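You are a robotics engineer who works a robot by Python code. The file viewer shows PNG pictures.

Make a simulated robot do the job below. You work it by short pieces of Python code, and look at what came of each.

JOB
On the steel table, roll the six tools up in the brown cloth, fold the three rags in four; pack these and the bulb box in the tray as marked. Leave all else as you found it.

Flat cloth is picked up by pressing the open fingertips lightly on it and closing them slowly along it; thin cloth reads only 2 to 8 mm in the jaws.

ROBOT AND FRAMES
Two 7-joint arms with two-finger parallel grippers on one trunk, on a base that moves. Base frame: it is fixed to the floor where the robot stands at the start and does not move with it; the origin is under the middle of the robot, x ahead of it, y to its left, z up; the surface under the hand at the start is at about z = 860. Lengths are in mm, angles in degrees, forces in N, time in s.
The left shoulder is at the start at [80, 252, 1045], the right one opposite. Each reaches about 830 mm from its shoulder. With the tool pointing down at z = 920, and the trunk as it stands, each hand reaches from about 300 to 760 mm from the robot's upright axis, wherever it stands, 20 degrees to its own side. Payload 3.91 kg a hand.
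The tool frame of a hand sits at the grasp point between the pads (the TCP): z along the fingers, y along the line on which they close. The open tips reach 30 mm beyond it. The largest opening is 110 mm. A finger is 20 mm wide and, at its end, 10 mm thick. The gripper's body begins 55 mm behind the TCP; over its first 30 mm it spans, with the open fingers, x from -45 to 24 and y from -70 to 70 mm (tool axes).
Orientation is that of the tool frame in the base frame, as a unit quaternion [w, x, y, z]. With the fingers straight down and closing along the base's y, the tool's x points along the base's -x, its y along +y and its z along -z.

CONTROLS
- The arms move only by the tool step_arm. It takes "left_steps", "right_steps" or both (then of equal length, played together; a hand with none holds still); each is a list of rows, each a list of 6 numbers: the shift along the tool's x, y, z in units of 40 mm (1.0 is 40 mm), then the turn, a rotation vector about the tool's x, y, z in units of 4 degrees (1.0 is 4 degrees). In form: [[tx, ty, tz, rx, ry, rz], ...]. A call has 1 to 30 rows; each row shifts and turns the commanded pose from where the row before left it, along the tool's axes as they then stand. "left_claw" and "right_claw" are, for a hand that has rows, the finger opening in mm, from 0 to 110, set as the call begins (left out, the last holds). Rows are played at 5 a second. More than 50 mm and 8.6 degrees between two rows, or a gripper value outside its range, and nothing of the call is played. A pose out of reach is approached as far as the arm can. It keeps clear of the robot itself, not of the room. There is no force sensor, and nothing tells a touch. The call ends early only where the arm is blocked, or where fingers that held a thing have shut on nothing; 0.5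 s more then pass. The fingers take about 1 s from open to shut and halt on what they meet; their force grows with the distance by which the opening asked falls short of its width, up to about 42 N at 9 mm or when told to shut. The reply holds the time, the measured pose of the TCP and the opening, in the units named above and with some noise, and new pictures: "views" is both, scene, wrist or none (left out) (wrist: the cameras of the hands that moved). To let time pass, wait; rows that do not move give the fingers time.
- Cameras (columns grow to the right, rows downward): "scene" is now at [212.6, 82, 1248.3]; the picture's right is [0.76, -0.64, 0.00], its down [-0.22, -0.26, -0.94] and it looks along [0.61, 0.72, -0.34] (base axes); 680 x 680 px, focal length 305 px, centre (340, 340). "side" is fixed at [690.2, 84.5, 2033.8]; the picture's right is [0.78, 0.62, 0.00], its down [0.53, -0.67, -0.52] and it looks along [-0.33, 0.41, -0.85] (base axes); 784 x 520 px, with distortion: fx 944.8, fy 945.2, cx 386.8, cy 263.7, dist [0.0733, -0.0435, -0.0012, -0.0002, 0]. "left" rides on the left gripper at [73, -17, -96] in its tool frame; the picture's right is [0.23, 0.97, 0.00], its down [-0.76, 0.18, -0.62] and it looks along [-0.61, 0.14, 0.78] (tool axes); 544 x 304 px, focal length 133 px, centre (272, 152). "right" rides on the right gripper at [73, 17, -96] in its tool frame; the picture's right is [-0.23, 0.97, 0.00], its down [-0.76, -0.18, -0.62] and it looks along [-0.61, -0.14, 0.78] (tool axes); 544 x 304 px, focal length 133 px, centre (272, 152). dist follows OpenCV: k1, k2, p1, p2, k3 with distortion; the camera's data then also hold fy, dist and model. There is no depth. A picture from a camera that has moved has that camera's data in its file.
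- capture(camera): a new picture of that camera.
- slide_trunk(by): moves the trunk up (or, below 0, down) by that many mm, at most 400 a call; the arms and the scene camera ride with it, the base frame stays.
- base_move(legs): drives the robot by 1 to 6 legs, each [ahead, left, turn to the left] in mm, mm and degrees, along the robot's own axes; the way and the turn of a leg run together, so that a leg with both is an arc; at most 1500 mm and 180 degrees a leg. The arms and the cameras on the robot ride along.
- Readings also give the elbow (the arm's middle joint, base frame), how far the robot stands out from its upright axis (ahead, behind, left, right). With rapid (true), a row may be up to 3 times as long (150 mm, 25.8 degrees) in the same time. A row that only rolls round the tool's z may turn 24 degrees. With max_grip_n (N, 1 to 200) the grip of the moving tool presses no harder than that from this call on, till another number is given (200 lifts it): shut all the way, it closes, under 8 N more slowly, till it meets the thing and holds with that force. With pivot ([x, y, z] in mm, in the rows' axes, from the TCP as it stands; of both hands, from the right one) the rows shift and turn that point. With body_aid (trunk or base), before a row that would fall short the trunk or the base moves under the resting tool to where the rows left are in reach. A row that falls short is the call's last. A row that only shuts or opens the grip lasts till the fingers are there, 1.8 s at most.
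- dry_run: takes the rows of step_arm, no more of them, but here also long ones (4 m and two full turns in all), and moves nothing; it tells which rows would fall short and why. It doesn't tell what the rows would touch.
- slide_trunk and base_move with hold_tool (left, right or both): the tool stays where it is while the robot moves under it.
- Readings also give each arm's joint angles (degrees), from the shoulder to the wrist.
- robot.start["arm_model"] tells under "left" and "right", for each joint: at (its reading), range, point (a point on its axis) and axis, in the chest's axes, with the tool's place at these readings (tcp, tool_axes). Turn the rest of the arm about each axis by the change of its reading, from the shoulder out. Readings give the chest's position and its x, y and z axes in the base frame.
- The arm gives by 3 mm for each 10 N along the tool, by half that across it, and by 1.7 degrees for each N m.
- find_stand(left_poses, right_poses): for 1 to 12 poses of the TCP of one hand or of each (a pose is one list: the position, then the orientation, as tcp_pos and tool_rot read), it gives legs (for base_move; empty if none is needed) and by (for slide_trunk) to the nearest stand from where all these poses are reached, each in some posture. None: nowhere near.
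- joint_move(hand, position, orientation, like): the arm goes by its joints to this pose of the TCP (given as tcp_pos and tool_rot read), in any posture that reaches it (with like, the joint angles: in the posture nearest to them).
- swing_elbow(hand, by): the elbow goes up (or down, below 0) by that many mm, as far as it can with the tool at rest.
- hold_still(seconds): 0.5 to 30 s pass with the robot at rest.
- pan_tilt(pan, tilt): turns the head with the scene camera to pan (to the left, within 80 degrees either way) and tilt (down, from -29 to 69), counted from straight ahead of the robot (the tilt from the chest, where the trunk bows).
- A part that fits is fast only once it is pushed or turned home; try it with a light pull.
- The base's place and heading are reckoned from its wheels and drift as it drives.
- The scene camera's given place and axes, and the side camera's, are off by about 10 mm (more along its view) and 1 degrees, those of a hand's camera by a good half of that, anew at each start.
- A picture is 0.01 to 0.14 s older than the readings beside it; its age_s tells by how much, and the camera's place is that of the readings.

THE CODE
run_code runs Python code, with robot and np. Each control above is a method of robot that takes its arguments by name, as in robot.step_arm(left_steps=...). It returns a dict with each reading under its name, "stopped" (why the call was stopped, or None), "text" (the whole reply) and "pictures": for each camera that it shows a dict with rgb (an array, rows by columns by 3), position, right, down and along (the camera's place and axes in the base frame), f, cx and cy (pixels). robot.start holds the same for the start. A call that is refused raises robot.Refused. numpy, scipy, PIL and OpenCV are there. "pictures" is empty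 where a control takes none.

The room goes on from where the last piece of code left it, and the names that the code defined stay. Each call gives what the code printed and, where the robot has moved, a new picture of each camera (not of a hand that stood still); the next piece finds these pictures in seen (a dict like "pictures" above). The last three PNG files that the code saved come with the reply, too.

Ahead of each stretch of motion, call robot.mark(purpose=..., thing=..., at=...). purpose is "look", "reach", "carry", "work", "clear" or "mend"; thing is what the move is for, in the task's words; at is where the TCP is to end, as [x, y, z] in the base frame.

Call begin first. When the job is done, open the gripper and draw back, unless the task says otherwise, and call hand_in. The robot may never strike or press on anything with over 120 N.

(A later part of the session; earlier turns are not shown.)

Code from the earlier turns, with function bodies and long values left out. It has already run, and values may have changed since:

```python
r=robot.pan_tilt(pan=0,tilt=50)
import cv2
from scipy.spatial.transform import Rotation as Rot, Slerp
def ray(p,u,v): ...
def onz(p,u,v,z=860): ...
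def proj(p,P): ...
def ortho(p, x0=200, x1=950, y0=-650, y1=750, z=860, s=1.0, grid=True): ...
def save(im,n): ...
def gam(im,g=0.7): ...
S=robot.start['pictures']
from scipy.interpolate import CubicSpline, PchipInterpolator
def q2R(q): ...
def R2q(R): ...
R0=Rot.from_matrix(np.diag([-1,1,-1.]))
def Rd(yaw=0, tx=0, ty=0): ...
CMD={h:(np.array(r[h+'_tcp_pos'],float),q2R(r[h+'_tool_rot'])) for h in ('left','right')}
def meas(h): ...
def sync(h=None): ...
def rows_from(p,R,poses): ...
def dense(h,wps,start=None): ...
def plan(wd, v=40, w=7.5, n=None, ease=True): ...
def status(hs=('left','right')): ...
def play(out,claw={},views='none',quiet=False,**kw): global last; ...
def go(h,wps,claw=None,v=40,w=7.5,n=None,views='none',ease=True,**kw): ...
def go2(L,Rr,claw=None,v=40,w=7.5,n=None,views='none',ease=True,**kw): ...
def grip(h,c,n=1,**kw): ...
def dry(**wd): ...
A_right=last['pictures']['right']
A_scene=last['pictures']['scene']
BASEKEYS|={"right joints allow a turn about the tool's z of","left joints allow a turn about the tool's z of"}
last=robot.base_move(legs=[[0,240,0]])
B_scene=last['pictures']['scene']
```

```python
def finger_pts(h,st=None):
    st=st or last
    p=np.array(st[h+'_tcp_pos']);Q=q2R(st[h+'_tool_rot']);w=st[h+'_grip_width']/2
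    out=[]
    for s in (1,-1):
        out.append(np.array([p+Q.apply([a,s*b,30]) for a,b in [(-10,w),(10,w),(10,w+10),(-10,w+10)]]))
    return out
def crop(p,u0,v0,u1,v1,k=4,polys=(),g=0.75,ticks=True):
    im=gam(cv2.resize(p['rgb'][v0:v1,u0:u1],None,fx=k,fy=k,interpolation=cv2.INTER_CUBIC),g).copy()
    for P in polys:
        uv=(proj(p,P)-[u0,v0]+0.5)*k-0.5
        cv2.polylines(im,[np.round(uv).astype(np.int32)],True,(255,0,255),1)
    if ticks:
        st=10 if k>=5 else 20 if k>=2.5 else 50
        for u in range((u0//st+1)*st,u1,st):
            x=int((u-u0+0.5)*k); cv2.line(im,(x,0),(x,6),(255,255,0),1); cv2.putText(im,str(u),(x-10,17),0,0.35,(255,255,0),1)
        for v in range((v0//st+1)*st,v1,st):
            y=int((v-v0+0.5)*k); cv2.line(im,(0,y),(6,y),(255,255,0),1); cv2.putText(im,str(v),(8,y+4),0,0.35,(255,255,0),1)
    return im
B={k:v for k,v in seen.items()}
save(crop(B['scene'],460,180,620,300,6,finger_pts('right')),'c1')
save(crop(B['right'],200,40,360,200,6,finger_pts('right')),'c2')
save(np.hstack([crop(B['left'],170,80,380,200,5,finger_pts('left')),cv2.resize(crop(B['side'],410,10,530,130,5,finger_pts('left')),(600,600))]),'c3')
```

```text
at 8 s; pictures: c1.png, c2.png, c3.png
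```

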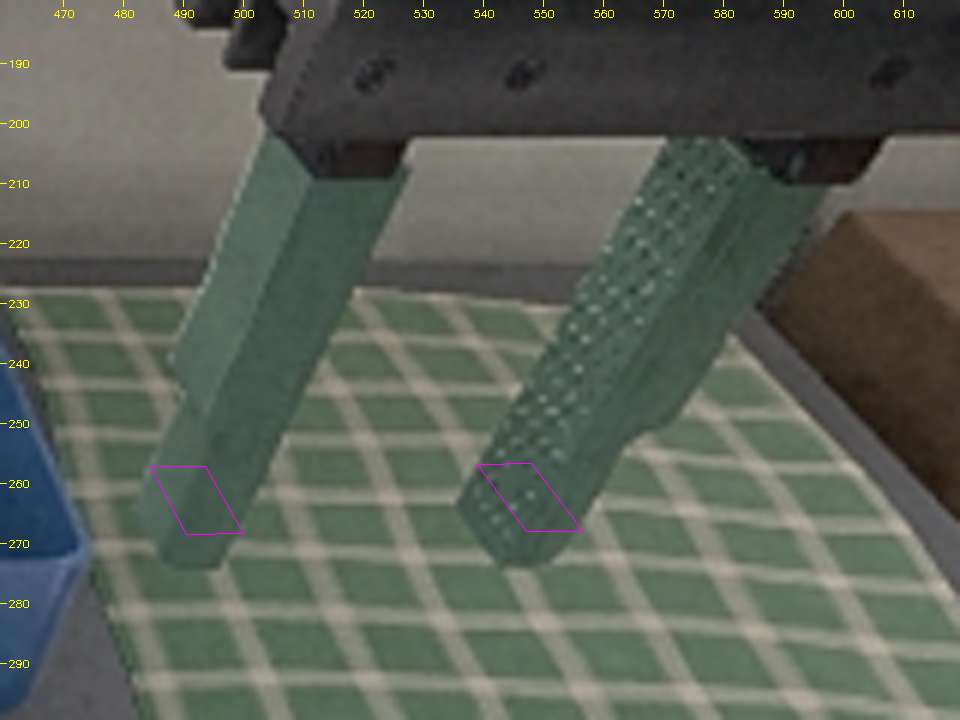

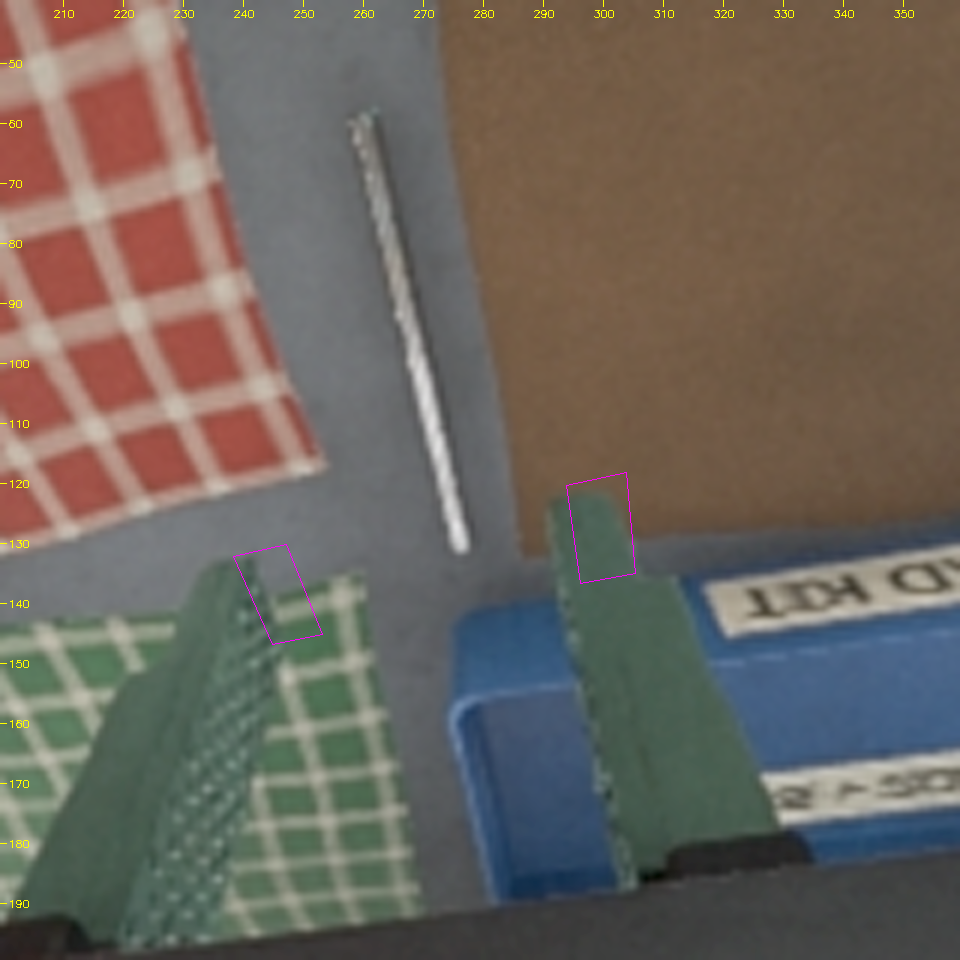

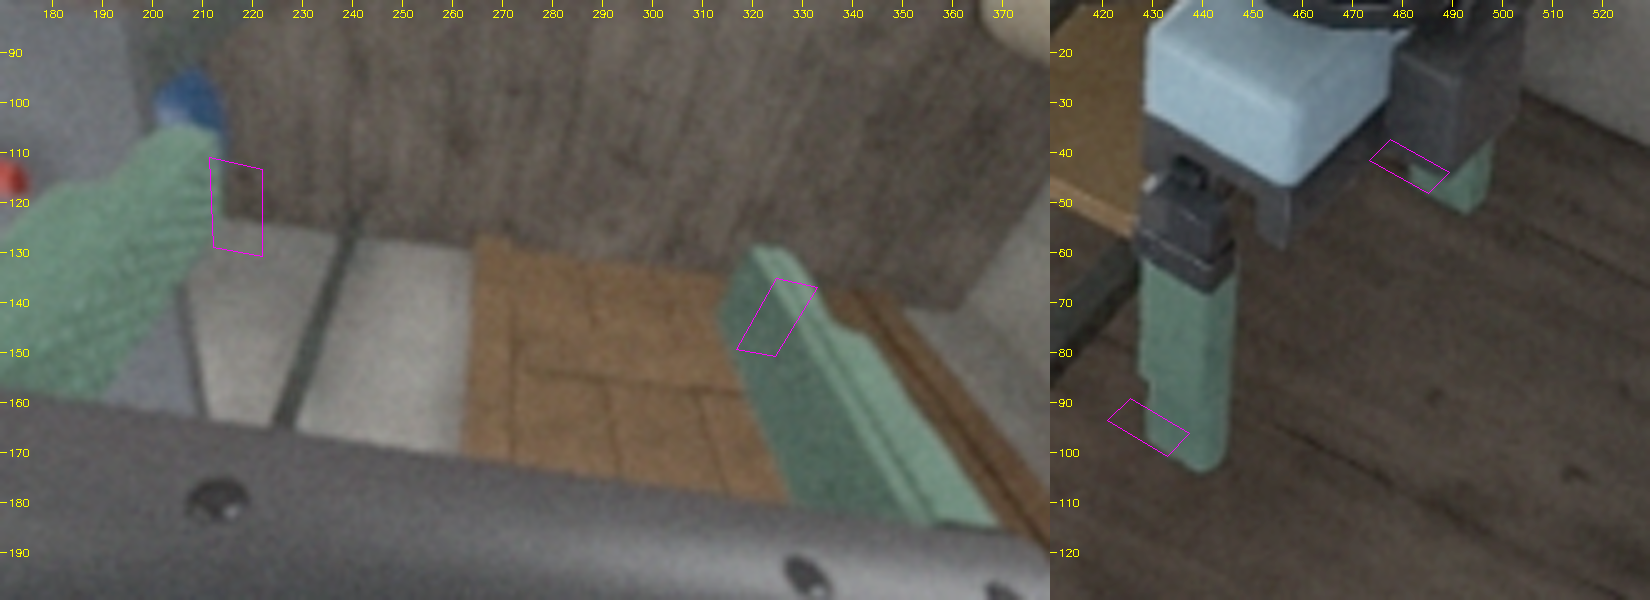

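```python
from scipy.optimize import least_squares
CAL={k:np.zeros(6) for k in ('scene','left','right','side')}
def fix(p,name,c=None):
    c=CAL[name] if c is None else c
    M=np.stack([p['right'],p['down'],p['along']],1)
    U,_,Vt=np.linalg.svd(M); M=U@Vt
    q=dict(p); q['position']=p['position']+M@c[:3]
    M2=M@Rot.from_rotvec(c[3:],degrees=True).as_matrix()
    q['right'],q['down'],q['along']=M2[:,0],M2[:,1],M2[:,2]
    return q
views=[('scene',S['scene'],0),('scene',A_scene,0),('scene',B['scene'],1),('right',S['right'],0),('right',A_right,0),('right',B['right'],1),('left',S['left'],0),('left',B['left'],1),('side',S['side'],0)]
# features on the table: approx (x,y,z)
feat=[(558,38,862),(313,20,862),(332,-220,862),(575,-203,862),(575,-90,862),(320,-100,862),(440,28,862),(450,-218,862),(600,43,862),(603,-196,862),(840,46,862),(845,-195,862),(602,-80,862),
 (286,347,862),(300,91,862),(462,70,864),(590,83,864),(535,498,864),(532,624,864),(590,568,864),(597,670,864),(414,412,867),(411,515,867),(338,470,864),(333,548,868),(332,620,870),(735,330,865),(742,165,865),(630,492,863),(584,360,862),(300,-255,860),(245,665,860)]
def patch(p,c,hw,s=1.5):
    im=ortho(p,c[0]-hw,c[0]+hw,c[1]-hw,c[1]+hw,c[2],s,grid=False)
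    return cv2.GaussianBlur(im,(0,0),2.0).astype(np.float32)
obs=[]
for j,c in enumerate(feat):
    def inside(p): 
        u,v=proj(p,c); H,W=p['rgb'].shape[:2]; return 6<u<W-6 and 6<v<H-6 and (np.array(c)-p['position'])@p['along']>0
    ri=2 if inside(views[2][1]) and not (c[0]>650 and c[1]<50) else 1
    if not inside(views[ri][1]): ri=0
    T=patch(views[ri][1],c,24); obs.append((ri,j,proj(views[ri][1],c)))
    s=''
    for i,(n,p,b) in enumerate(views):
        if i==ri or not inside(p): continue
        I=patch(p,c,24+(20 if n!='left' else 30)); m=cv2.matchTemplate(I,T,cv2.TM_CCOEFF_NORMED)
        _,sc,_,loc=cv2.minMaxLoc(m); o=(m.shape[0]-1)/2
        d=np.array([-(loc[1]-o)/1.5,-(loc[0]-o)/1.5,0])
        if sc>0.8 and 0<loc[0]<m.shape[1]-1 and 0<loc[1]<m.shape[0]-1:
            obs.append((i,j,proj(p,np.array(c)+d))); s+=f' v{i}:{d[0]:.0f},{d[1]:.0f}'
    print(c,s)
stB=last
fr=finger_pts('right',stB); fl=finger_pts('left',stB)
fobs=[]
for P in fr: fobs.append((2,P.mean(0),proj(B['scene'],P.mean(0))+[-3.5,6]))
for P in fr:
    uv=proj(B['right'],P.mean(0)); fobs.append((5,P.mean(0),uv+([-4.5,1.5] if uv[0]<272 else [-3,2.3])))
for P in fl:
    uv=proj(B['left'],P.mean(0)); fobs.append((7,P.mean(0),uv+([-9,-7] if uv[0]<272 else [-5,-6.5])))
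    fobs.append((8,P.mean(0),proj(B['side'],P.mean(0))+[7.5,4]))
names=['scene','right','left','side']; F0=np.array(feat,float)
def unpack(x): return x[:24].reshape(4,6),x[24],x[25:28],x[28:28+3*len(views)].reshape(-1,3),x[28+3*len(views):].reshape(-1,3)
def res(x):
    C,dz,od,tv,dF=unpack(x); out=[]
    cams=[fix(p,n,C[names.index(n)]) for n,p,b in views]
    for i,j,uv in obs:
        P=F0[j]+dF[j]+[0,0,dz]
        if views[i][2]==0 and views[i][0]!='side': P=Rot.from_euler('z',od[2],degrees=True).apply(P)+[od[0],od[1],0]
        out+=list((proj(cams[i],P-tv[i])-uv)/0.7)
    for i,P,uv in fobs: out+=list((proj(cams[i],P)-uv)/(0.7 if views[i][0] in('left','right') else 2))
    out+=list((C/np.array([[7,7,12,.8,.8,.8],[4,4,7,.5,.5,.5],[4,4,7,.5,.5,.5],[7,7,14,.8,.8,.8]])).ravel())
    out+=[dz/5]+list(od/[3,3,.2])+list((tv/np.array([[2. if n in('left','right') else .3] for n,_,_ in views])).ravel())+list((dF/[50,50,1.5]).ravel())
    return np.array(out)
sol=least_squares(res,np.zeros(28+3*len(views)+3*len(feat)),loss='soft_l1')
C,dz,od,tv,dF=unpack(sol.x); np.set_printoptions(suppress=True,precision=2,linewidth=160)
print(C,dz,od,tv,np.median(np.abs(sol.fun[:2*len(obs)]))*.7,sol.fun[2*len(obs):2*len(obs)+2*len(fobs)]); print(np.c_[F0,dF])
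for i,n in enumerate(names): CAL[n]=C[i]
```

```text
(558, 38, 862)  v0:7,3 v1:-0,-4 v3:7,-8 v4:9,1 v5:5,-9 v6:-11,7
(313, 20, 862)  v1:-1,-3 v3:-3,-5
(332, -220, 862)  v3:-5,-10
(575, -203, 862) 
(575, -90, 862)  v1:-0,-4 v3:6,-13 v4:8,-8 v5:5,-16
(320, -100, 862)  v3:-3,-5
(440, 28, 862)  v1:-1,-4 v3:2,-7 v4:5,2 v5:-0,-8
(450, -218, 862)  v3:-1,-12 v4:-0,-9 v5:-2,-14
(600, 43, 862)  v0:7,3 v1:-1,-4 v3:10,-9 v4:13,-0 v5:8,-11
(603, -196, 862)  v1:-1,-5 v3:5,-19
(840, 46, 862) 
(845, -195, 862) 
(602, -80, 862)  v1:-1,-5 v3:7,-15 v5:6,-17
(286, 347, 862)  v0:3,7 v6:-9,5 v8:13,12
(300, 91, 862)  v1:-0,-3 v3:-1,-1 v6:-7,2
(462, 70, 864)  v1:-1,-1 v3:3,-3
(590, 83, 864)  v0:-1,5 v1:-11,-2 v3:5,-4 v4:12,10 v5:7,-6
(535, 498, 864)  v0:5,9 v1:-0,-2
(532, 624, 864) 
(590, 568, 864)  v0:6,10 v1:-0,-1
(597, 670, 864) 
(414, 412, 867)  v0:3,8 v3:6,17 v8:13,13
(411, 515, 867)  v0:4,11 v6:-12,3 v7:-9,5 v8:14,13
(338, 470, 864)  v0:3,11
(333, 548, 868)  v0:3,12
(332, 620, 870) 
(735, 330, 865)  v0:8,7 v1:-1,-4
(742, 165, 865)  v0:8,15 v1:-0,-4 v7:-13,16
(630, 492, 863)  v0:7,9 v1:-0,-3
(584, 360, 862)  v0:7,11 v1:1,3 v3:17,15 v5:12,19
(300, -255, 860) 
(245, 665, 860)  v6:-17,-17 v7:-11,-27
[[-2.59 -3.64 -9.41 -0.04  0.2   0.03]
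 [ 4.84 -2.51  4.94  0.11 -0.22 -0.89]
 [ 9.03  5.06  3.16 -0.69 -0.67  0.2 ]
 [-1.72 -0.19 -8.9   0.18 -0.54  0.39]] 1.9581271179216022 [-0.37  2.86 -0.06] [[-0.03  0.05 -0.18]
 [ 0.04 -0.1   0.06]
 [ 0.01  0.02  0.08]
 [ 0.58  1.41  0.53]
 [-0.88  0.58 -0.76]
 [ 0.13 -0.28 -1.4 ]
 [ 0.25 -0.93  2.07]
 [ 0.37  1.25  0.18]
 [-0.02 -0.02  0.  ]] 0.13904947078488306 [ 0.12 -0.36 -0.76 -0.35  0.13 -0.11 -0.28  0.24 -0.21 -0.03  0.3  -0.03  0.35 -0.11  0.64  0.03]
[[ 558.     38.    862.      3.37   -5.43    0.3 ]
 [ 313.     20.    862.     -2.06   -4.49   -0.18]
 [ 332.   -220.    862.     -1.19   -6.96    0.06]
 [ 575.   -203.    862.      3.91  -10.93    0.02]
 [ 575.    -90.    862.      4.07   -8.19   -0.12]
 [ 320.   -100.    862.     -1.13   -3.94   -0.19]
 [ 440.     28.    862.      2.     -5.22   -1.28]
 [ 450.   -218.    862.      1.74   -7.3    -0.27]
 [ 600.     43.    862.      5.2    -5.62   -0.52]
 [ 603.   -196.    862.      5.    -11.54   -0.32]
 [ 840.     46.    862.      9.96   -1.43    0.02]
 [ 845.   -195.    862.     10.69   -6.99    0.02]
 [ 602.    -80.    862.      4.83   -8.61   -0.28]
 [ 286.    347.    862.     -1.72    4.17   -1.5 ]
 [ 300.     91.    862.     -1.55   -2.82   -0.58]
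 [ 462.     70.    864.      0.1    -1.91    1.46]
 [ 590.     83.    864.     -0.42   -2.51    0.32]
 [ 535.    498.    864.      3.5     5.92   -0.13]
 [ 532.    624.    864.      3.38    8.17    0.01]
 [ 590.    568.    864.      4.35    6.97    0.1 ]
 [ 597.    670.    864.      4.63    8.72    0.01]
 [ 414.    412.    867.      0.31    4.71   -0.06]
 [ 411.    515.    867.      0.85    6.56   -0.18]
 [ 338.    470.    864.     -0.85    6.03    0.34]
 [ 333.    548.    868.     -0.73    7.57    0.3 ]
 [ 332.    620.    870.     -0.51    8.93    0.01]
 [ 735.    330.    865.      8.18    1.46   -0.43]
 [ 742.    165.    865.      7.22    0.76    0.5 ]
 [ 630.    492.    863.      6.02    5.37   -0.51]
 [ 584.    360.    862.      0.89    3.26    3.69]
 [ 300.   -255.    860.     -1.99   -7.79    0.01]
 [ 245.    665.    860.     -6.26  -13.64    5.53]]
at 8 s; pictures: none, as the robot has not moved
```

```python
def cam(n,p=None): return fix(p or robot.capture(camera=n)['pictures'][n],n)
sc=cam('scene'); sd=cam('side')
save(np.hstack([gam(ortho(sc,290,650,370,720,866,2.4)),gam(ortho(sd,290,650,370,720,866,2.4))]),'o1')
save(crop(sc,240,180,500,320,5),'c1')
save(np.hstack([crop(sc,220,285,300,375,8),crop(sc,440,300,520,390,8)]),'c2')
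```

```text
at 8 s; pictures: o1.png, c1.png, c2.png
```

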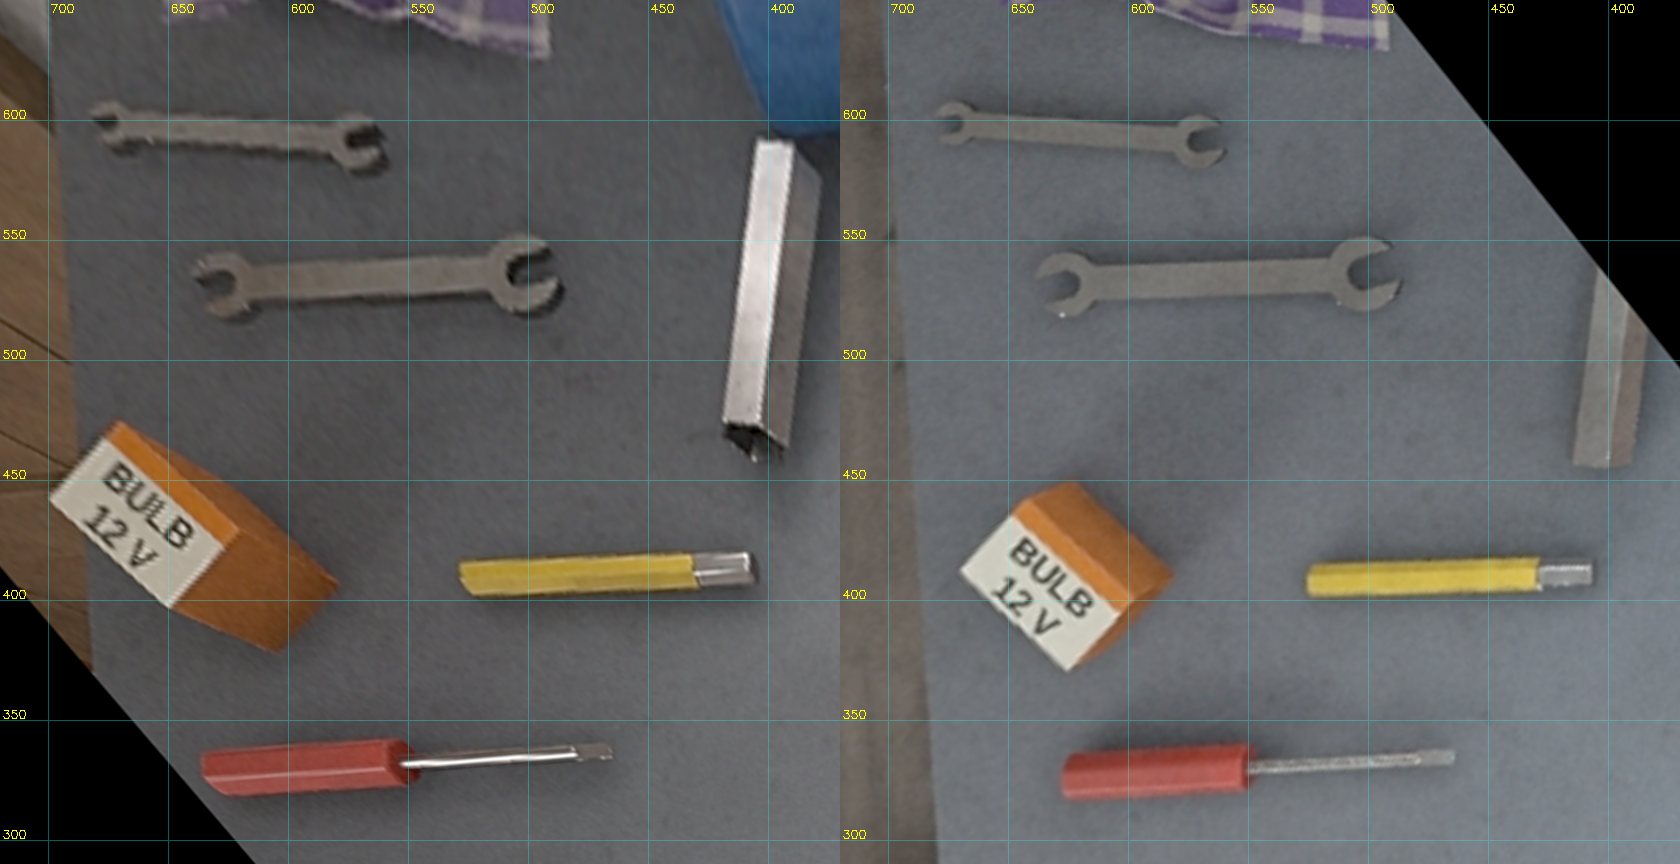

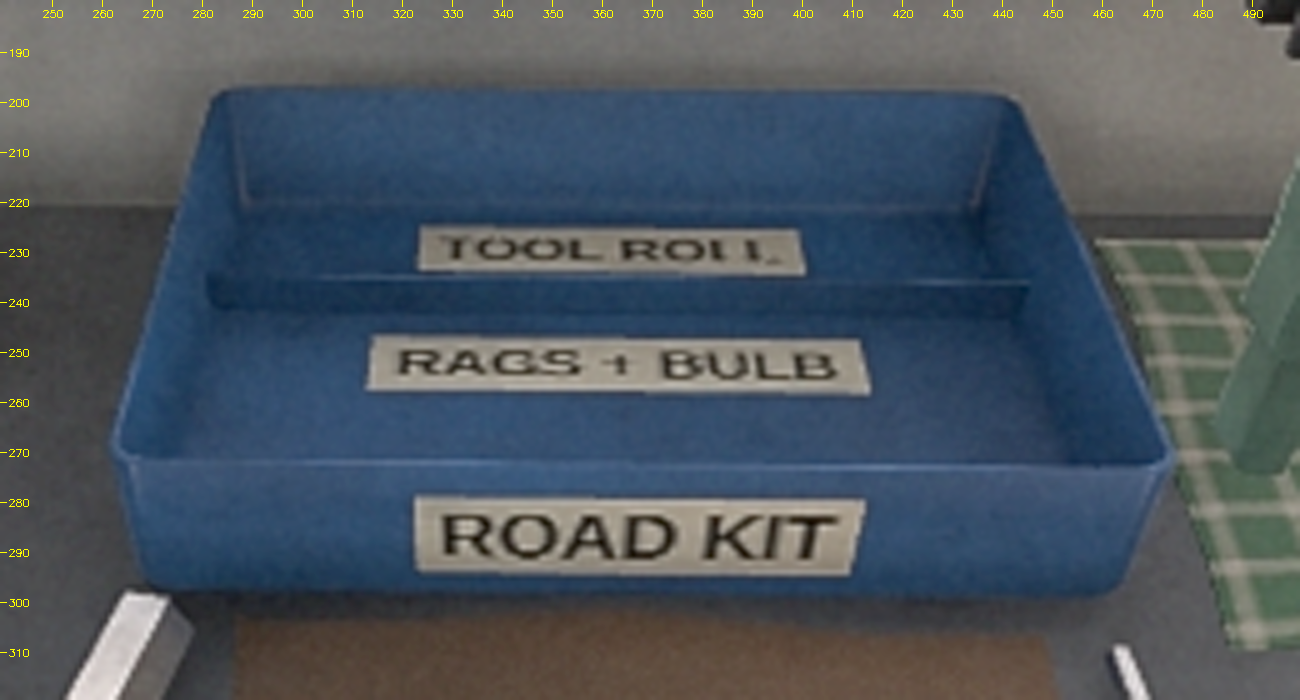

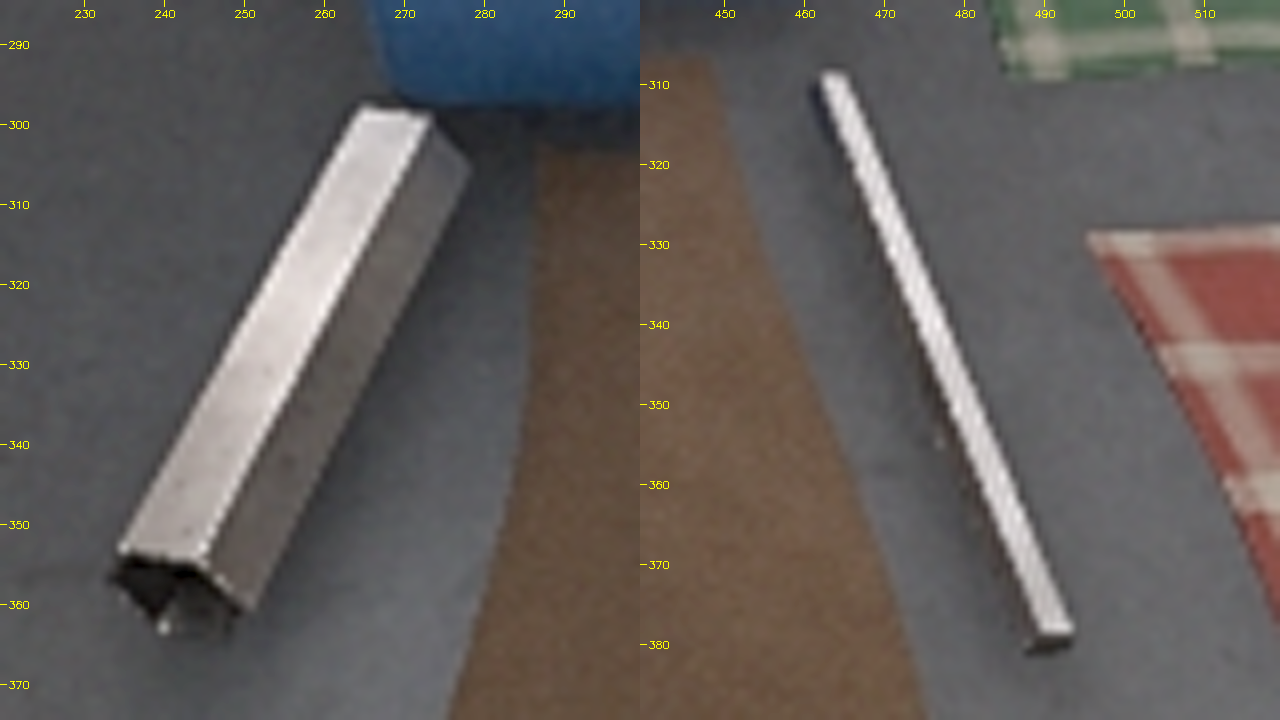

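```python
scA=fix(A_scene,'scene')
for z in (878,882,886): print('socket top',z,onz(sc,268.5,298,z),onz(sc,239.5,354,z))
print('socket bottom',onz(sc,240,364,862),onz(sc,249,364,862))
print('bar',onz(sc,463.5,308.5,867),onz(sc,491,378.5,867))
for z in (905,910,915,920): print('rim',z,[onz(sc,*uv,z)[:2] for uv in [(261.5,271),(474.5,273),(283,197),(442,198.5)]])
print('bottom',[onz(sc,*uv,861)[:2] for uv in [(268,297),(464,299.5)]],[onz(sc,*uv,865)[:2] for uv in [(288,221),(435.5,222),(282,241),(443,243)]], [onz(sc,*uv,877)[:2] for uv in [(281,234.5),(445,236)]])
for z in (905,910,915,920): print('rimA',z,[onz(scA,*uv,z)[:2] for uv in [(113.5,263),(323,265.5),(169,193),(326,194)]])
print('cloth',[onz(sc,*uv,863)[:2] for uv in [(243,513),(508,521),(286.5,302.5),(449,306.5),(375,508),(370,302)]])
dry(left=[([535,562,960],Rd(-88)),([535,562,890],Rd(-88)),([420,230,960],Rd(-90)),([420,230,890],Rd(-90)),([595,620,890],Rd(-90)),([329,575,890],Rd(-90)),([300,290,890],Rd(-90))])
dry(left=[([535,562,960],Rd(92)),([535,562,890],Rd(92)),([420,230,960],Rd(90)),([420,230,890],Rd(90)),([595,620,890],Rd(90)),([329,575,890],Rd(90)),([300,290,890],Rd(90))])
dry(right=[([525,75,890],Rd(6)),([525,75,950],Rd(6)),([420,230,960],Rd(90)),([420,230,890],Rd(90)),([300,160,890],Rd(90))])
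dry(right=[([525,75,890],Rd(6)),([525,75,950],Rd(6)),([420,230,960],Rd(-90)),([420,230,890],Rd(-90)),([300,160,890],Rd(-90))])
```

```text
socket top 878 [579.13 392.91 878.  ] [465.33 405.51 878.  ]
socket top 882 [574.83 391.15 882.  ] [462.42 403.6  882.  ]
socket top 886 [570.54 389.4  886.  ] [459.51 401.69 886.  ]
socket bottom [459.99 407.27 862.  ] [461.08 394.87 862.  ]
bar [593.86  81.95 867.  ] [462.46  68.88 867.  ]
rim 905 [array([611.82, 407.25]), array([636.56,  69.11]), array([866.62, 425.65]), array([890.06,  87.75])]
rim 910 [array([605.42, 404.62]), array([629.76,  72.1 ]), array([855.99, 422.71]), array([879.05,  90.42])]
rim 915 [array([599.03, 401.99]), array([622.95,  75.08]), array([845.37, 419.78]), array([868.03,  93.1 ])]
rim 920 [array([592.63, 399.36]), array([616.14,  78.06]), array([834.74, 416.84]), array([857.02,  95.77])]
bottom [array([599.76, 401.8 ]), array([622.37,  74.41])] [array([841.04, 414.98]), array([865.39,  94.67]), array([762.5 , 411.69]), array([783.94,  89.11])] [array([766.46, 412.79]), array([789.9 ,  87.51])]
rimA 905 [array([610.92, 414.62]), array([634.71,  72.1 ]), array([862.43, 436.65]), array([888.65,  96.63])]
rimA 910 [array([604.54, 407.9 ]), array([627.93,  71.07]), array([851.87, 429.57]), array([877.65,  95.19])]
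rimA 915 [array([598.16, 401.19]), array([621.15,  70.04]), array([841.32, 422.49]), array([866.66,  93.75])]
rimA 920 [array([591.77, 394.47]), array([614.38,  69.  ]), array([830.76, 415.4 ]), array([855.67,  92.31])]
cloth [array([281.64, 349.92]), array([297.26,  88.59]), array([587.09, 367.47]), array([600.87, 102.67]), array([297.43, 218.96]), array([600.32, 230.82])]
left hand would fall short: row 3, 4, 5, 7 (row 3: joint 2 at its end (1 is at the shoulder); short by 136.0 mm and 1.0 degrees; another posture of the arm reaches the last pose; with body_aid the robot looks for a place from which the rows are in reach)
left hand would fall short: row 3, 4, 5, 7 (row 3: joint 2 at its end (1 is at the shoulder); short by 136.0 mm and 0.0 degrees; another posture of the arm reaches the last pose; with body_aid the robot looks for a place from which the rows are in reach)
every row is in reach
right hand would fall short: row 5 (row 5: joint 1, 7 at its end (1 is at the shoulder); short by 87.0 mm and 0.0 degrees; another posture of the arm reaches the last pose; with body_aid the robot looks for a place from which the rows are in reach)
at 8 s; pictures: scene, side
```

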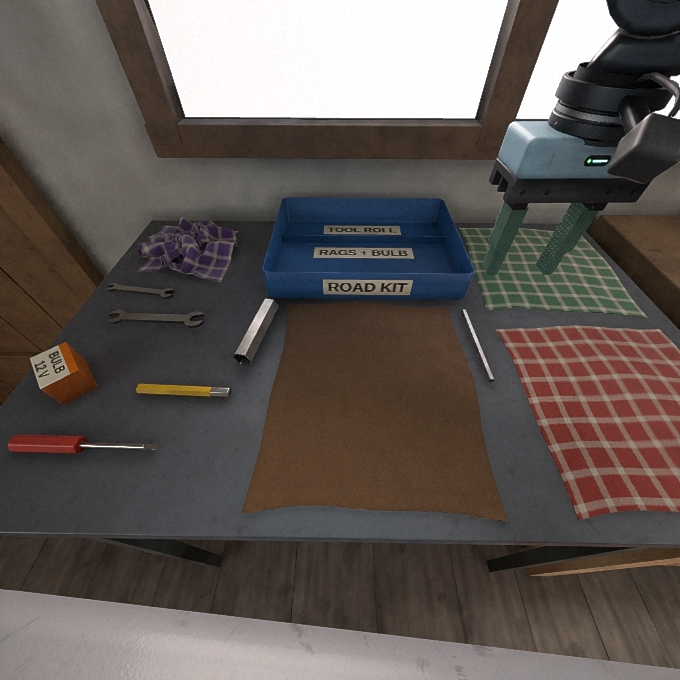

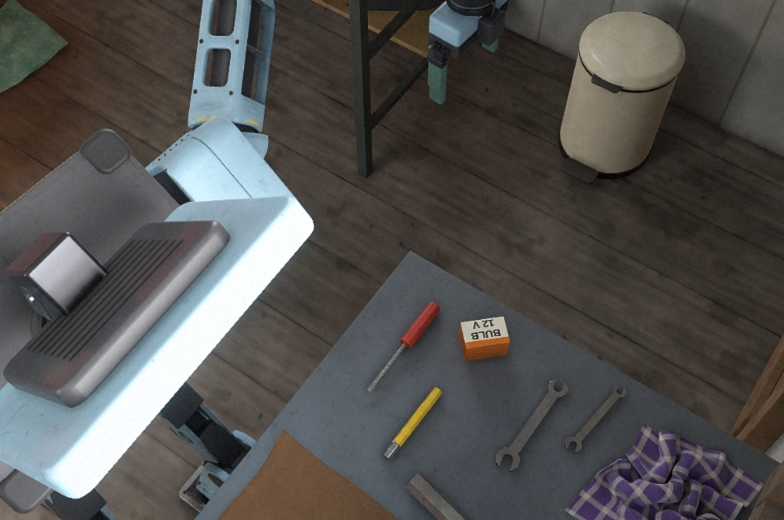

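```python
AM=robot.start['arm_model']
def fk(h,q,st=None,full=False):
    st=st or last; m=AM[h]; Rm=np.eye(3); t=np.zeros(3); pts=[]
    for i in range(7):
        a=np.array(m['axis'][i]);p=np.array(m['point'][i]); pts.append(Rm@p+t)
        Ri=Rot.from_rotvec(a/np.linalg.norm(a)*np.radians(q[i]-m['at'][i])).as_matrix()
        t=t+Rm@(p-Ri@p); Rm=Rm@Ri
    Cc=np.array(st['chest axes']).T; c=np.array(st['chest position'])
    P=Cc@(Rm@np.array(m['tcp'])+t)+c; Q=Rot.from_matrix(Cc@Rm@np.array(m['tool_axes']).T)
    return (P,Q,np.array([Cc@p+c for p in pts])) if full else (P,Q)
print(fk('right',last['right_joint angles'],full=True),last['right_tcp_pos'])
def ik(h,P,Q,q0,st=None,wreg=0.01):
    rg=np.array(AM[h]['range'])
    def f(q):
        p,R=fk(h,q,st); return np.r_[p-P,3*(R*Q.inv()).as_rotvec(degrees=True),wreg*(q-q0)]
    s=least_squares(f,np.clip(q0,rg[:,0]+3,rg[:,1]-3),bounds=(rg[:,0]+2,rg[:,1]-2))
    return s.x,np.linalg.norm(s.fun[:6])
qr=np.array(last['right_joint angles'])
for P,yaw in [([535,562,890],-88),([420,230,890],-90),([595,620,890],-90),([329,575,890],-90),([300,290,890],-90)]:
    for q0 in (qr,np.array(last['left_joint angles'])):
        q,e=ik('left',np.array(P),Rd(yaw),q0); print(P,q.round(),round(e,1),fk('left',q,full=True)[2][3].round())
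dry(left=[([300,700,1050],Rd(-30)),([535,562,960],Rd(-88)),([535,562,890],Rd(-88)),([500,450,960],Rd(-88)),([460,340,960],Rd(-88)),([420,230,960],Rd(-90)),([420,230,890],Rd(-90))])
```

```text
(array([ 519.62,   78.96, 1030.49]), Rotation.from_matrix(array([[-1. , -0.1,  0. ],
                            [-0.1,  1. ,  0. ],
                            [-0. ,  0. , -1. ]])), array([[  79.9 ,   56.81, 1045.33],
       [  79.93,  -13.19, 1045.29],
       [ 158.63,  -68.43, 1072.26],
       [ 357.16, -172.42, 1142.58],
       [ 425.64, -102.21, 1173.34],
       [ 518.86,   78.73, 1220.5 ],
       [ 519.07,   78.83, 1165.48]])) [519.5, 78.9, 1030.7]
[535, 562, 890] [129.  56. -93.  99.  94. -92. -45.] 0.0 [ 290.  749. 1067.]
[535, 562, 890] [ 107.   53.  -62.   99.   82. -106.  -45.] 0.0 [297. 740. 998.]
[420, 230, 890] [128.  13. -89. 107.  95. -90.   4.] 0.0 [ 409.  538. 1076.]
[420, 230, 890] [ 113.   11.  -74.  107.   85. -106.    4.] 0.0 [408. 527. 997.]
[595, 620, 890] [129.  52. -93.  79.  93. -92. -63.] 0.0 [ 308.  734. 1068.]
[595, 620, 890] [ 112.   50.  -65.   79.   79. -104.  -64.] 0.0 [ 314.  727. 1011.]
[329, 575, 890] [132.  84. -91. 142.  97. -94. -32.] 0.6 [ 142.  819. 1055.]
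[329, 575, 890] [  86.   82.  -43.  142.   95. -100.  -31.] 0.6 [ 147.  817. 1022.]
[300, 290, 890] [129.  21. -87. 135.  97. -90.  24.] 0.0 [ 400.  582. 1077.]
[300, 290, 890] [-49. 145.  90. 141.  96. -77.  16.] 43.6 [ 367.  657. 1085.]
left hand would fall short: row 5, 6, 7 (row 5: joint 2 at its end (1 is at the shoulder); short by 20.0 mm and 0.0 degrees; another posture of the arm reaches the last pose; with body_aid the robot looks for a place from which the rows are in reach)
at 8 s; pictures: scene, side
```

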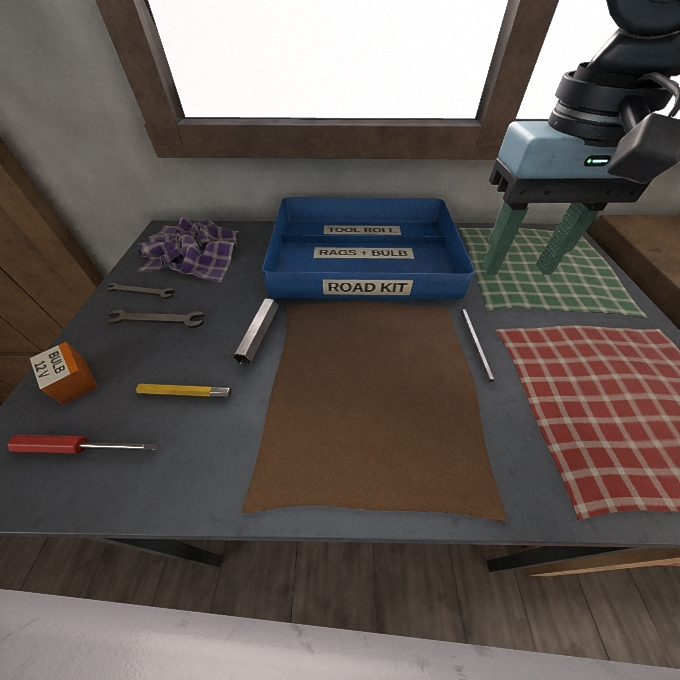

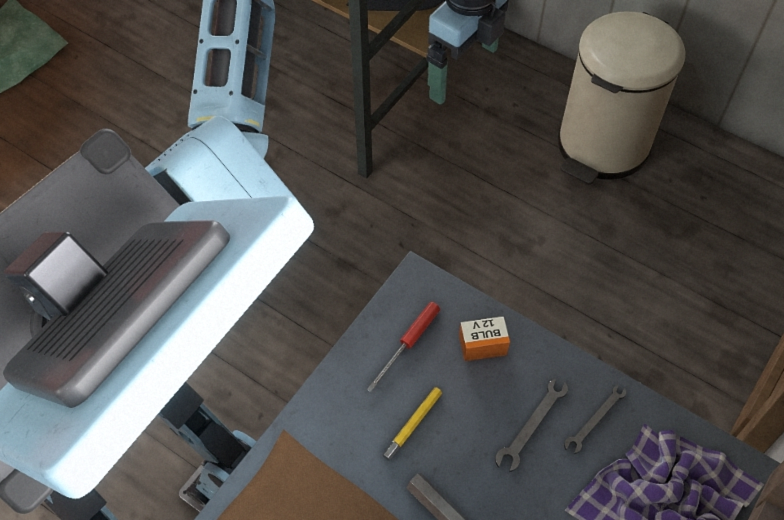

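```python
P=np.array([535,562,1000.]);Q=Rd(-88)
q,e=ik('left',P,Q,np.array([132,58,-88,99,100,-98,-45.])); print(q.round(),e)
q0=np.array(last['left_joint angles'])
for t in np.linspace(0,1,7): print(fk('left',q0+(q-q0)*t)[0].round())
robot.mark(purpose="reach", thing="big spanner (tool)", at=[535,562,890])
last=robot.joint_move(hand='left',position=P.tolist(),orientation=R2q(Q),like=q.tolist()); print(last['text'])
CMD['left']=(P,Q); status()
lf=cam('left'); sc=cam('scene')
save(np.hstack([gam(ortho(lf,400,700,400,720,865,2.4)),gam(ortho(sc,400,700,400,720,865,2.4))]),'o1')
save(crop(sc,40,150,280,330,4,finger_pts('left')),'c1')
```

```text
[ 138.   53.  -87.   93.  100. -105.  -46.] 0.0005109078495235683
[ 199.  849. 1095.]
[ 245.  849. 1030.]
[309. 823. 981.]
[380. 775. 955.]
[446. 711. 953.]
[499. 638. 970.]
[ 535.  562. 1000.]
clock: 11.4
left_tcp_pos: [535.1, 562.2, 999.9]
left_tool_rot: [-0.001, 0.693, 0.721, 0.0]
left_grip_width: 110.0
left_joint angles: [138.2, 52.7, -86.3, 93.3, 100.3, -105.0, -45.5]
left_elbow: [296.8, 739.0, 1106.0]
right_tcp_pos: [519.3, 80.2, 1031.0]
right_tool_rot: [0.002, -0.05, 0.999, 0.0]
right_grip_width: 49.7
right_joint angles: [142.3, 33.6, -86.2, 93.8, 107.0, -102.8, 56.9]
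right_elbow: [357.1, -171.2, 1143.1]
trunk travel left (down, up): [-307.0, 207.0]
robot x, y, heading: [2.8, 237.7, 0.0]
stands out: [600.0, 320.0, 570.0, 480.0]
chest position: [63.0, 240.0, 1056.5]
chest axes: [[0.8365, 0.0003, -0.548], [-0.0005, 1.0, -0.0001], [0.548, 0.0003, 0.8365]]
head pan, tilt: [5.1, 49.9]
left tcp [535.1 562.2 999.9] d [ 0.1  0.2 -0.1] drot [0.1 0.1 0.3] grip 110.0 j [138.2, 52.7, -86.3, 93.3, 100.3, -105.0, -45.5]
right tcp [ 519.3   80.2 1031. ] d [-0.2  1.3  0.3] drot [0. 0. 0.] grip 49.7 j [142.3, 33.6, -86.2, 93.8, 107.0, -102.8, 56.9]
at 11 s; pictures: scene, left, side, o1.png, c1.png
```

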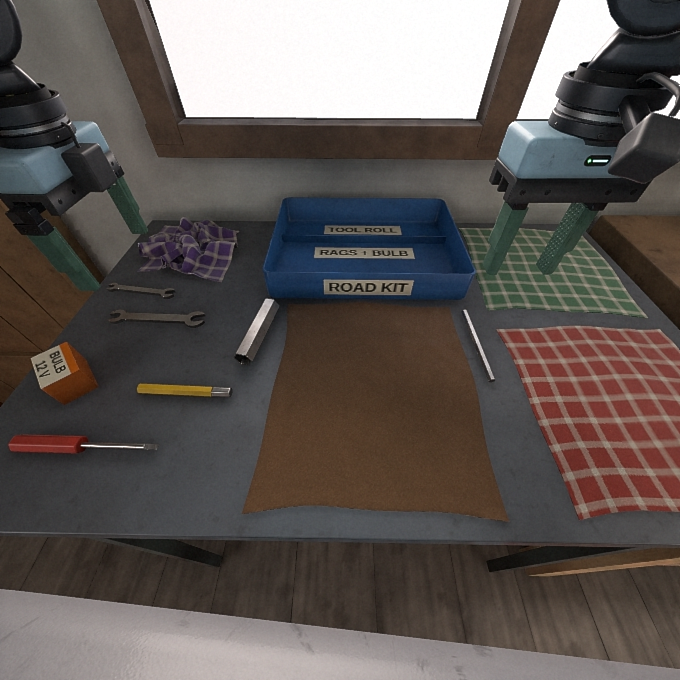

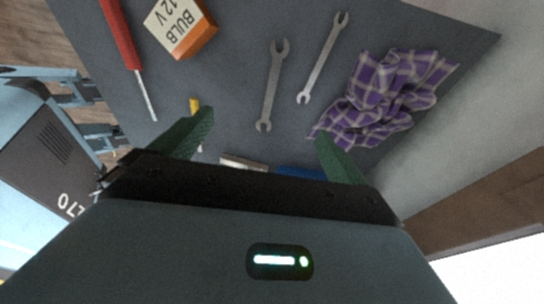

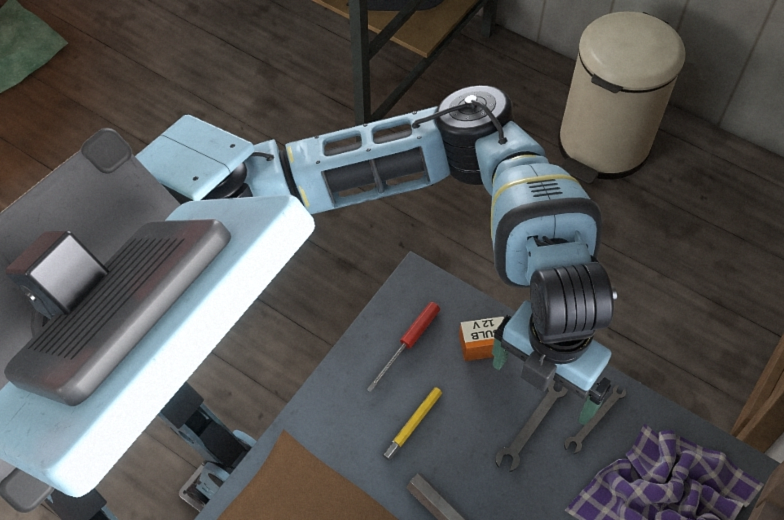

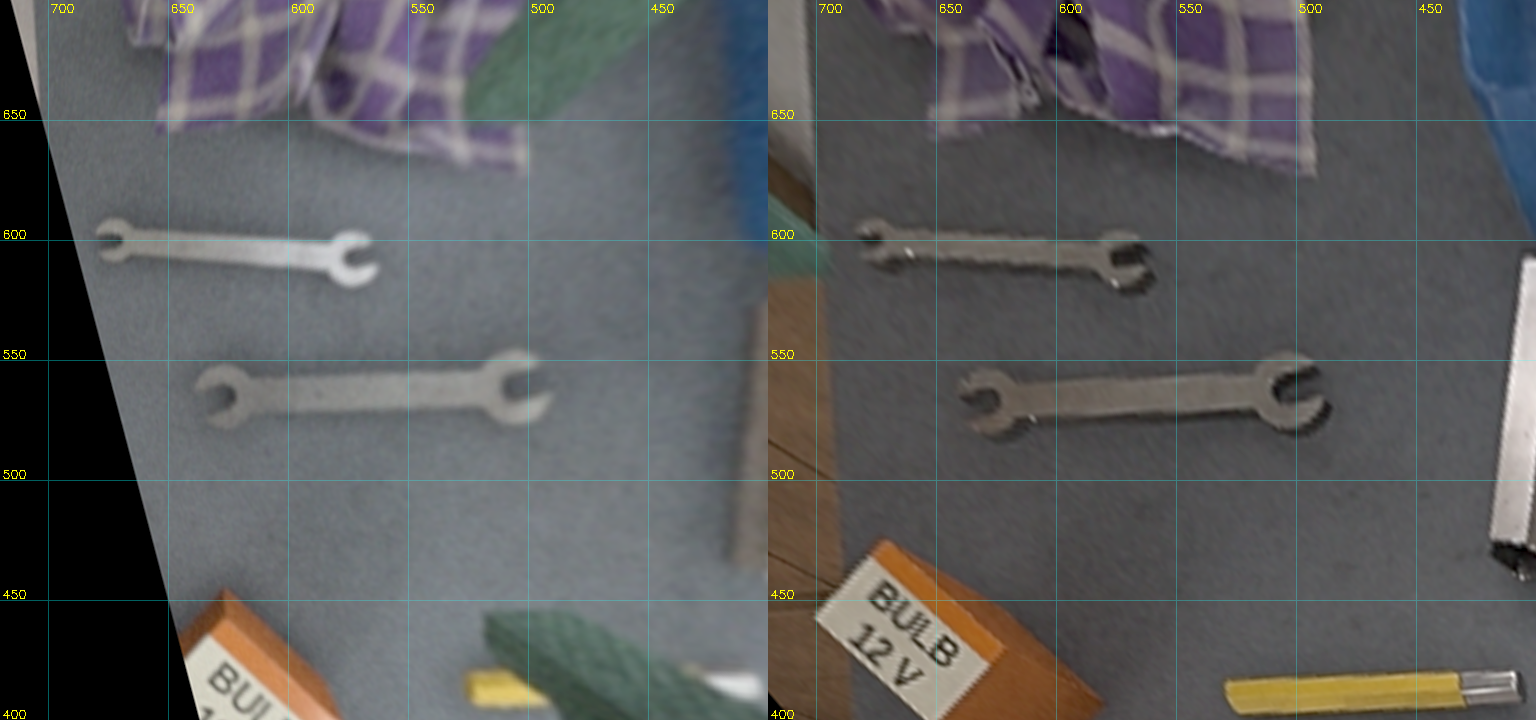

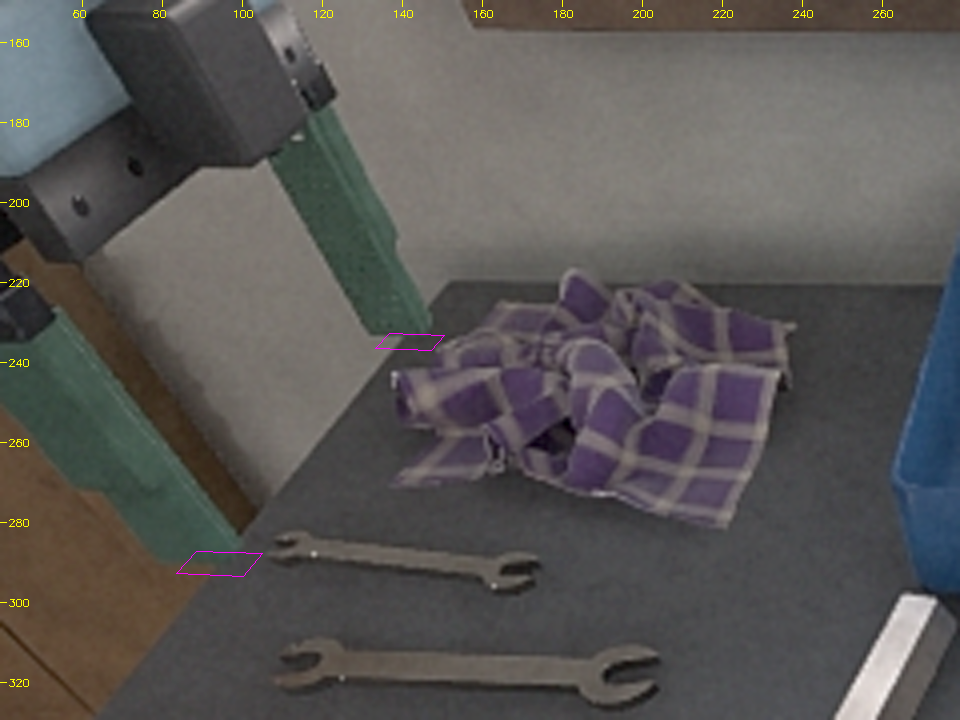

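```python
def touch(h,zmin,step=2,thr=0.9):
    # carry on down in small steps till the measured height lags the commanded one
    hs=[h] if isinstance(h,str) else list(h)
    while True:
        act=[k for k in hs if meas(k)[0][2]-CMD[k][0][2]<thr and CMD[k][0][2]-step>=zmin-1e-6]
        if not act: break
        play({k:[(CMD[k][0]-[0,0,step],CMD[k][1])] for k in act},quiet=True)
        print('  z',[(k,round(CMD[k][0][2],1),meas(k)[0][2]) for k in act])
go('left',[[536,561,890]],claw=36,v=30)
touch('left',882)
status(['left'])
```

```text
left tcp [536.2 561.6 889.8] d [ 0.2  0.6 -0.2] drot [ 0.2  0.  -0.4] grip 35.8 j [128.5, 55.5, -91.0, 98.6, 93.3, -92.9, -45.1]
  z [('left', np.float64(888.0), np.float64(888.1))]
  z [('left', np.float64(886.0), np.float64(886.2))]
  z [('left', np.float64(884.0), np.float64(885.2))]
left tcp [536.2 561.4 885.2] d [0.2 0.4 1.2] drot [ 0.2  0.  -0.4] grip 35.8 j [128.0, 55.5, -91.1, 98.7, 93.0, -92.4, -45.1]
at 15 s; pictures: scene, left, side
```

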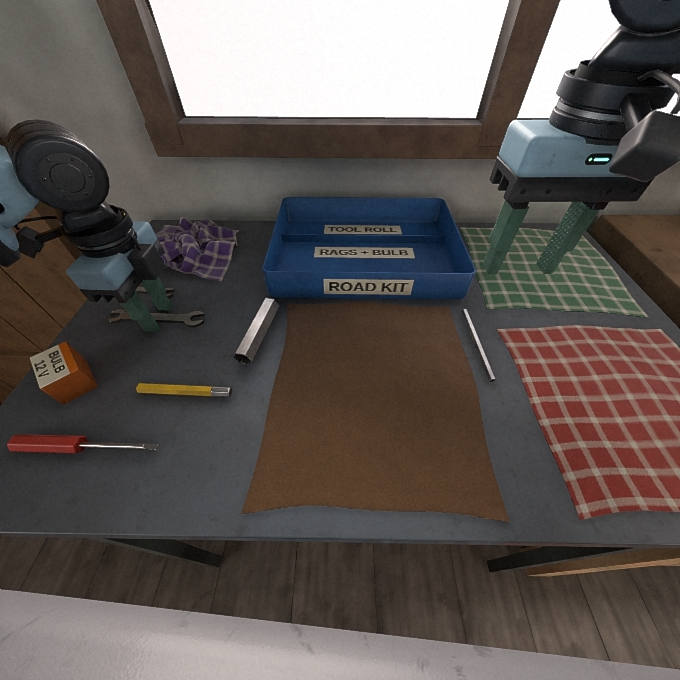

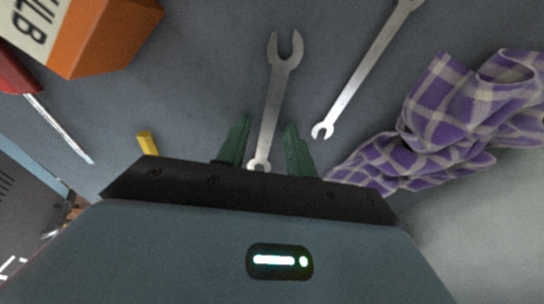

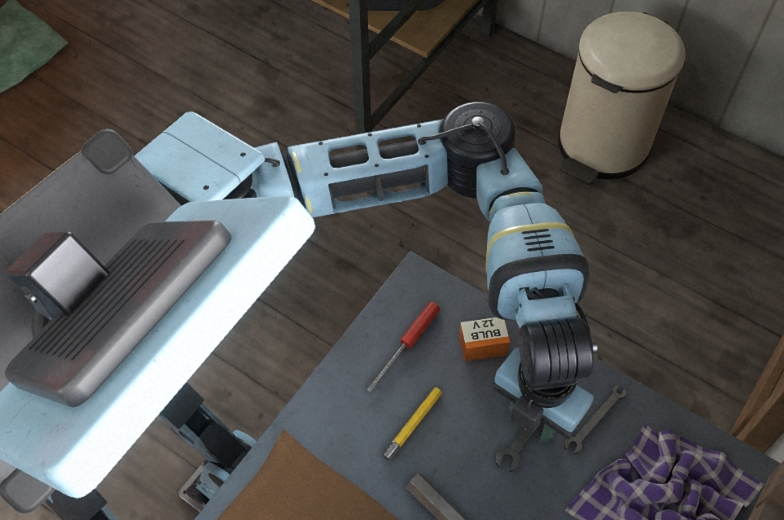

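```python
play({'left':[(np.array([536,561,885.2]),CMD['left'][1])]*4},{'left':0})
if last['left_grip_width']>8:
    robot.mark(purpose="carry", thing="big spanner (tool)", at=[503,225,889])
    go('left',[[535,555,920],([522,440,945],Rd(-87.5)),([506,260,935],Rd(-87)),[503,225,905],[503,225,891]],v=42)
    touch('left',884)
```

```text
left tcp [536.  561.4 885.2] d [0.  0.4 0. ] drot [0.1 0.1 0.3] grip 12.9 j [127.9, 55.5, -91.0, 98.8, 93.0, -92.5, -44.6]
left tcp [503.2 225.3 890.1] d [ 0.2  0.3 -0.9] drot [-0.   0.2  0.2] grip 12.9 j [128.8, 9.9, -91.1, 88.0, 95.7, -90.2, -8.8]
  z [('left', np.float64(889.0), np.float64(888.7))]
  z [('left', np.float64(887.0), np.float64(887.0))]
  z [('left', np.float64(885.0), np.float64(886.7))]
at 20 s; pictures: scene, left, side
```

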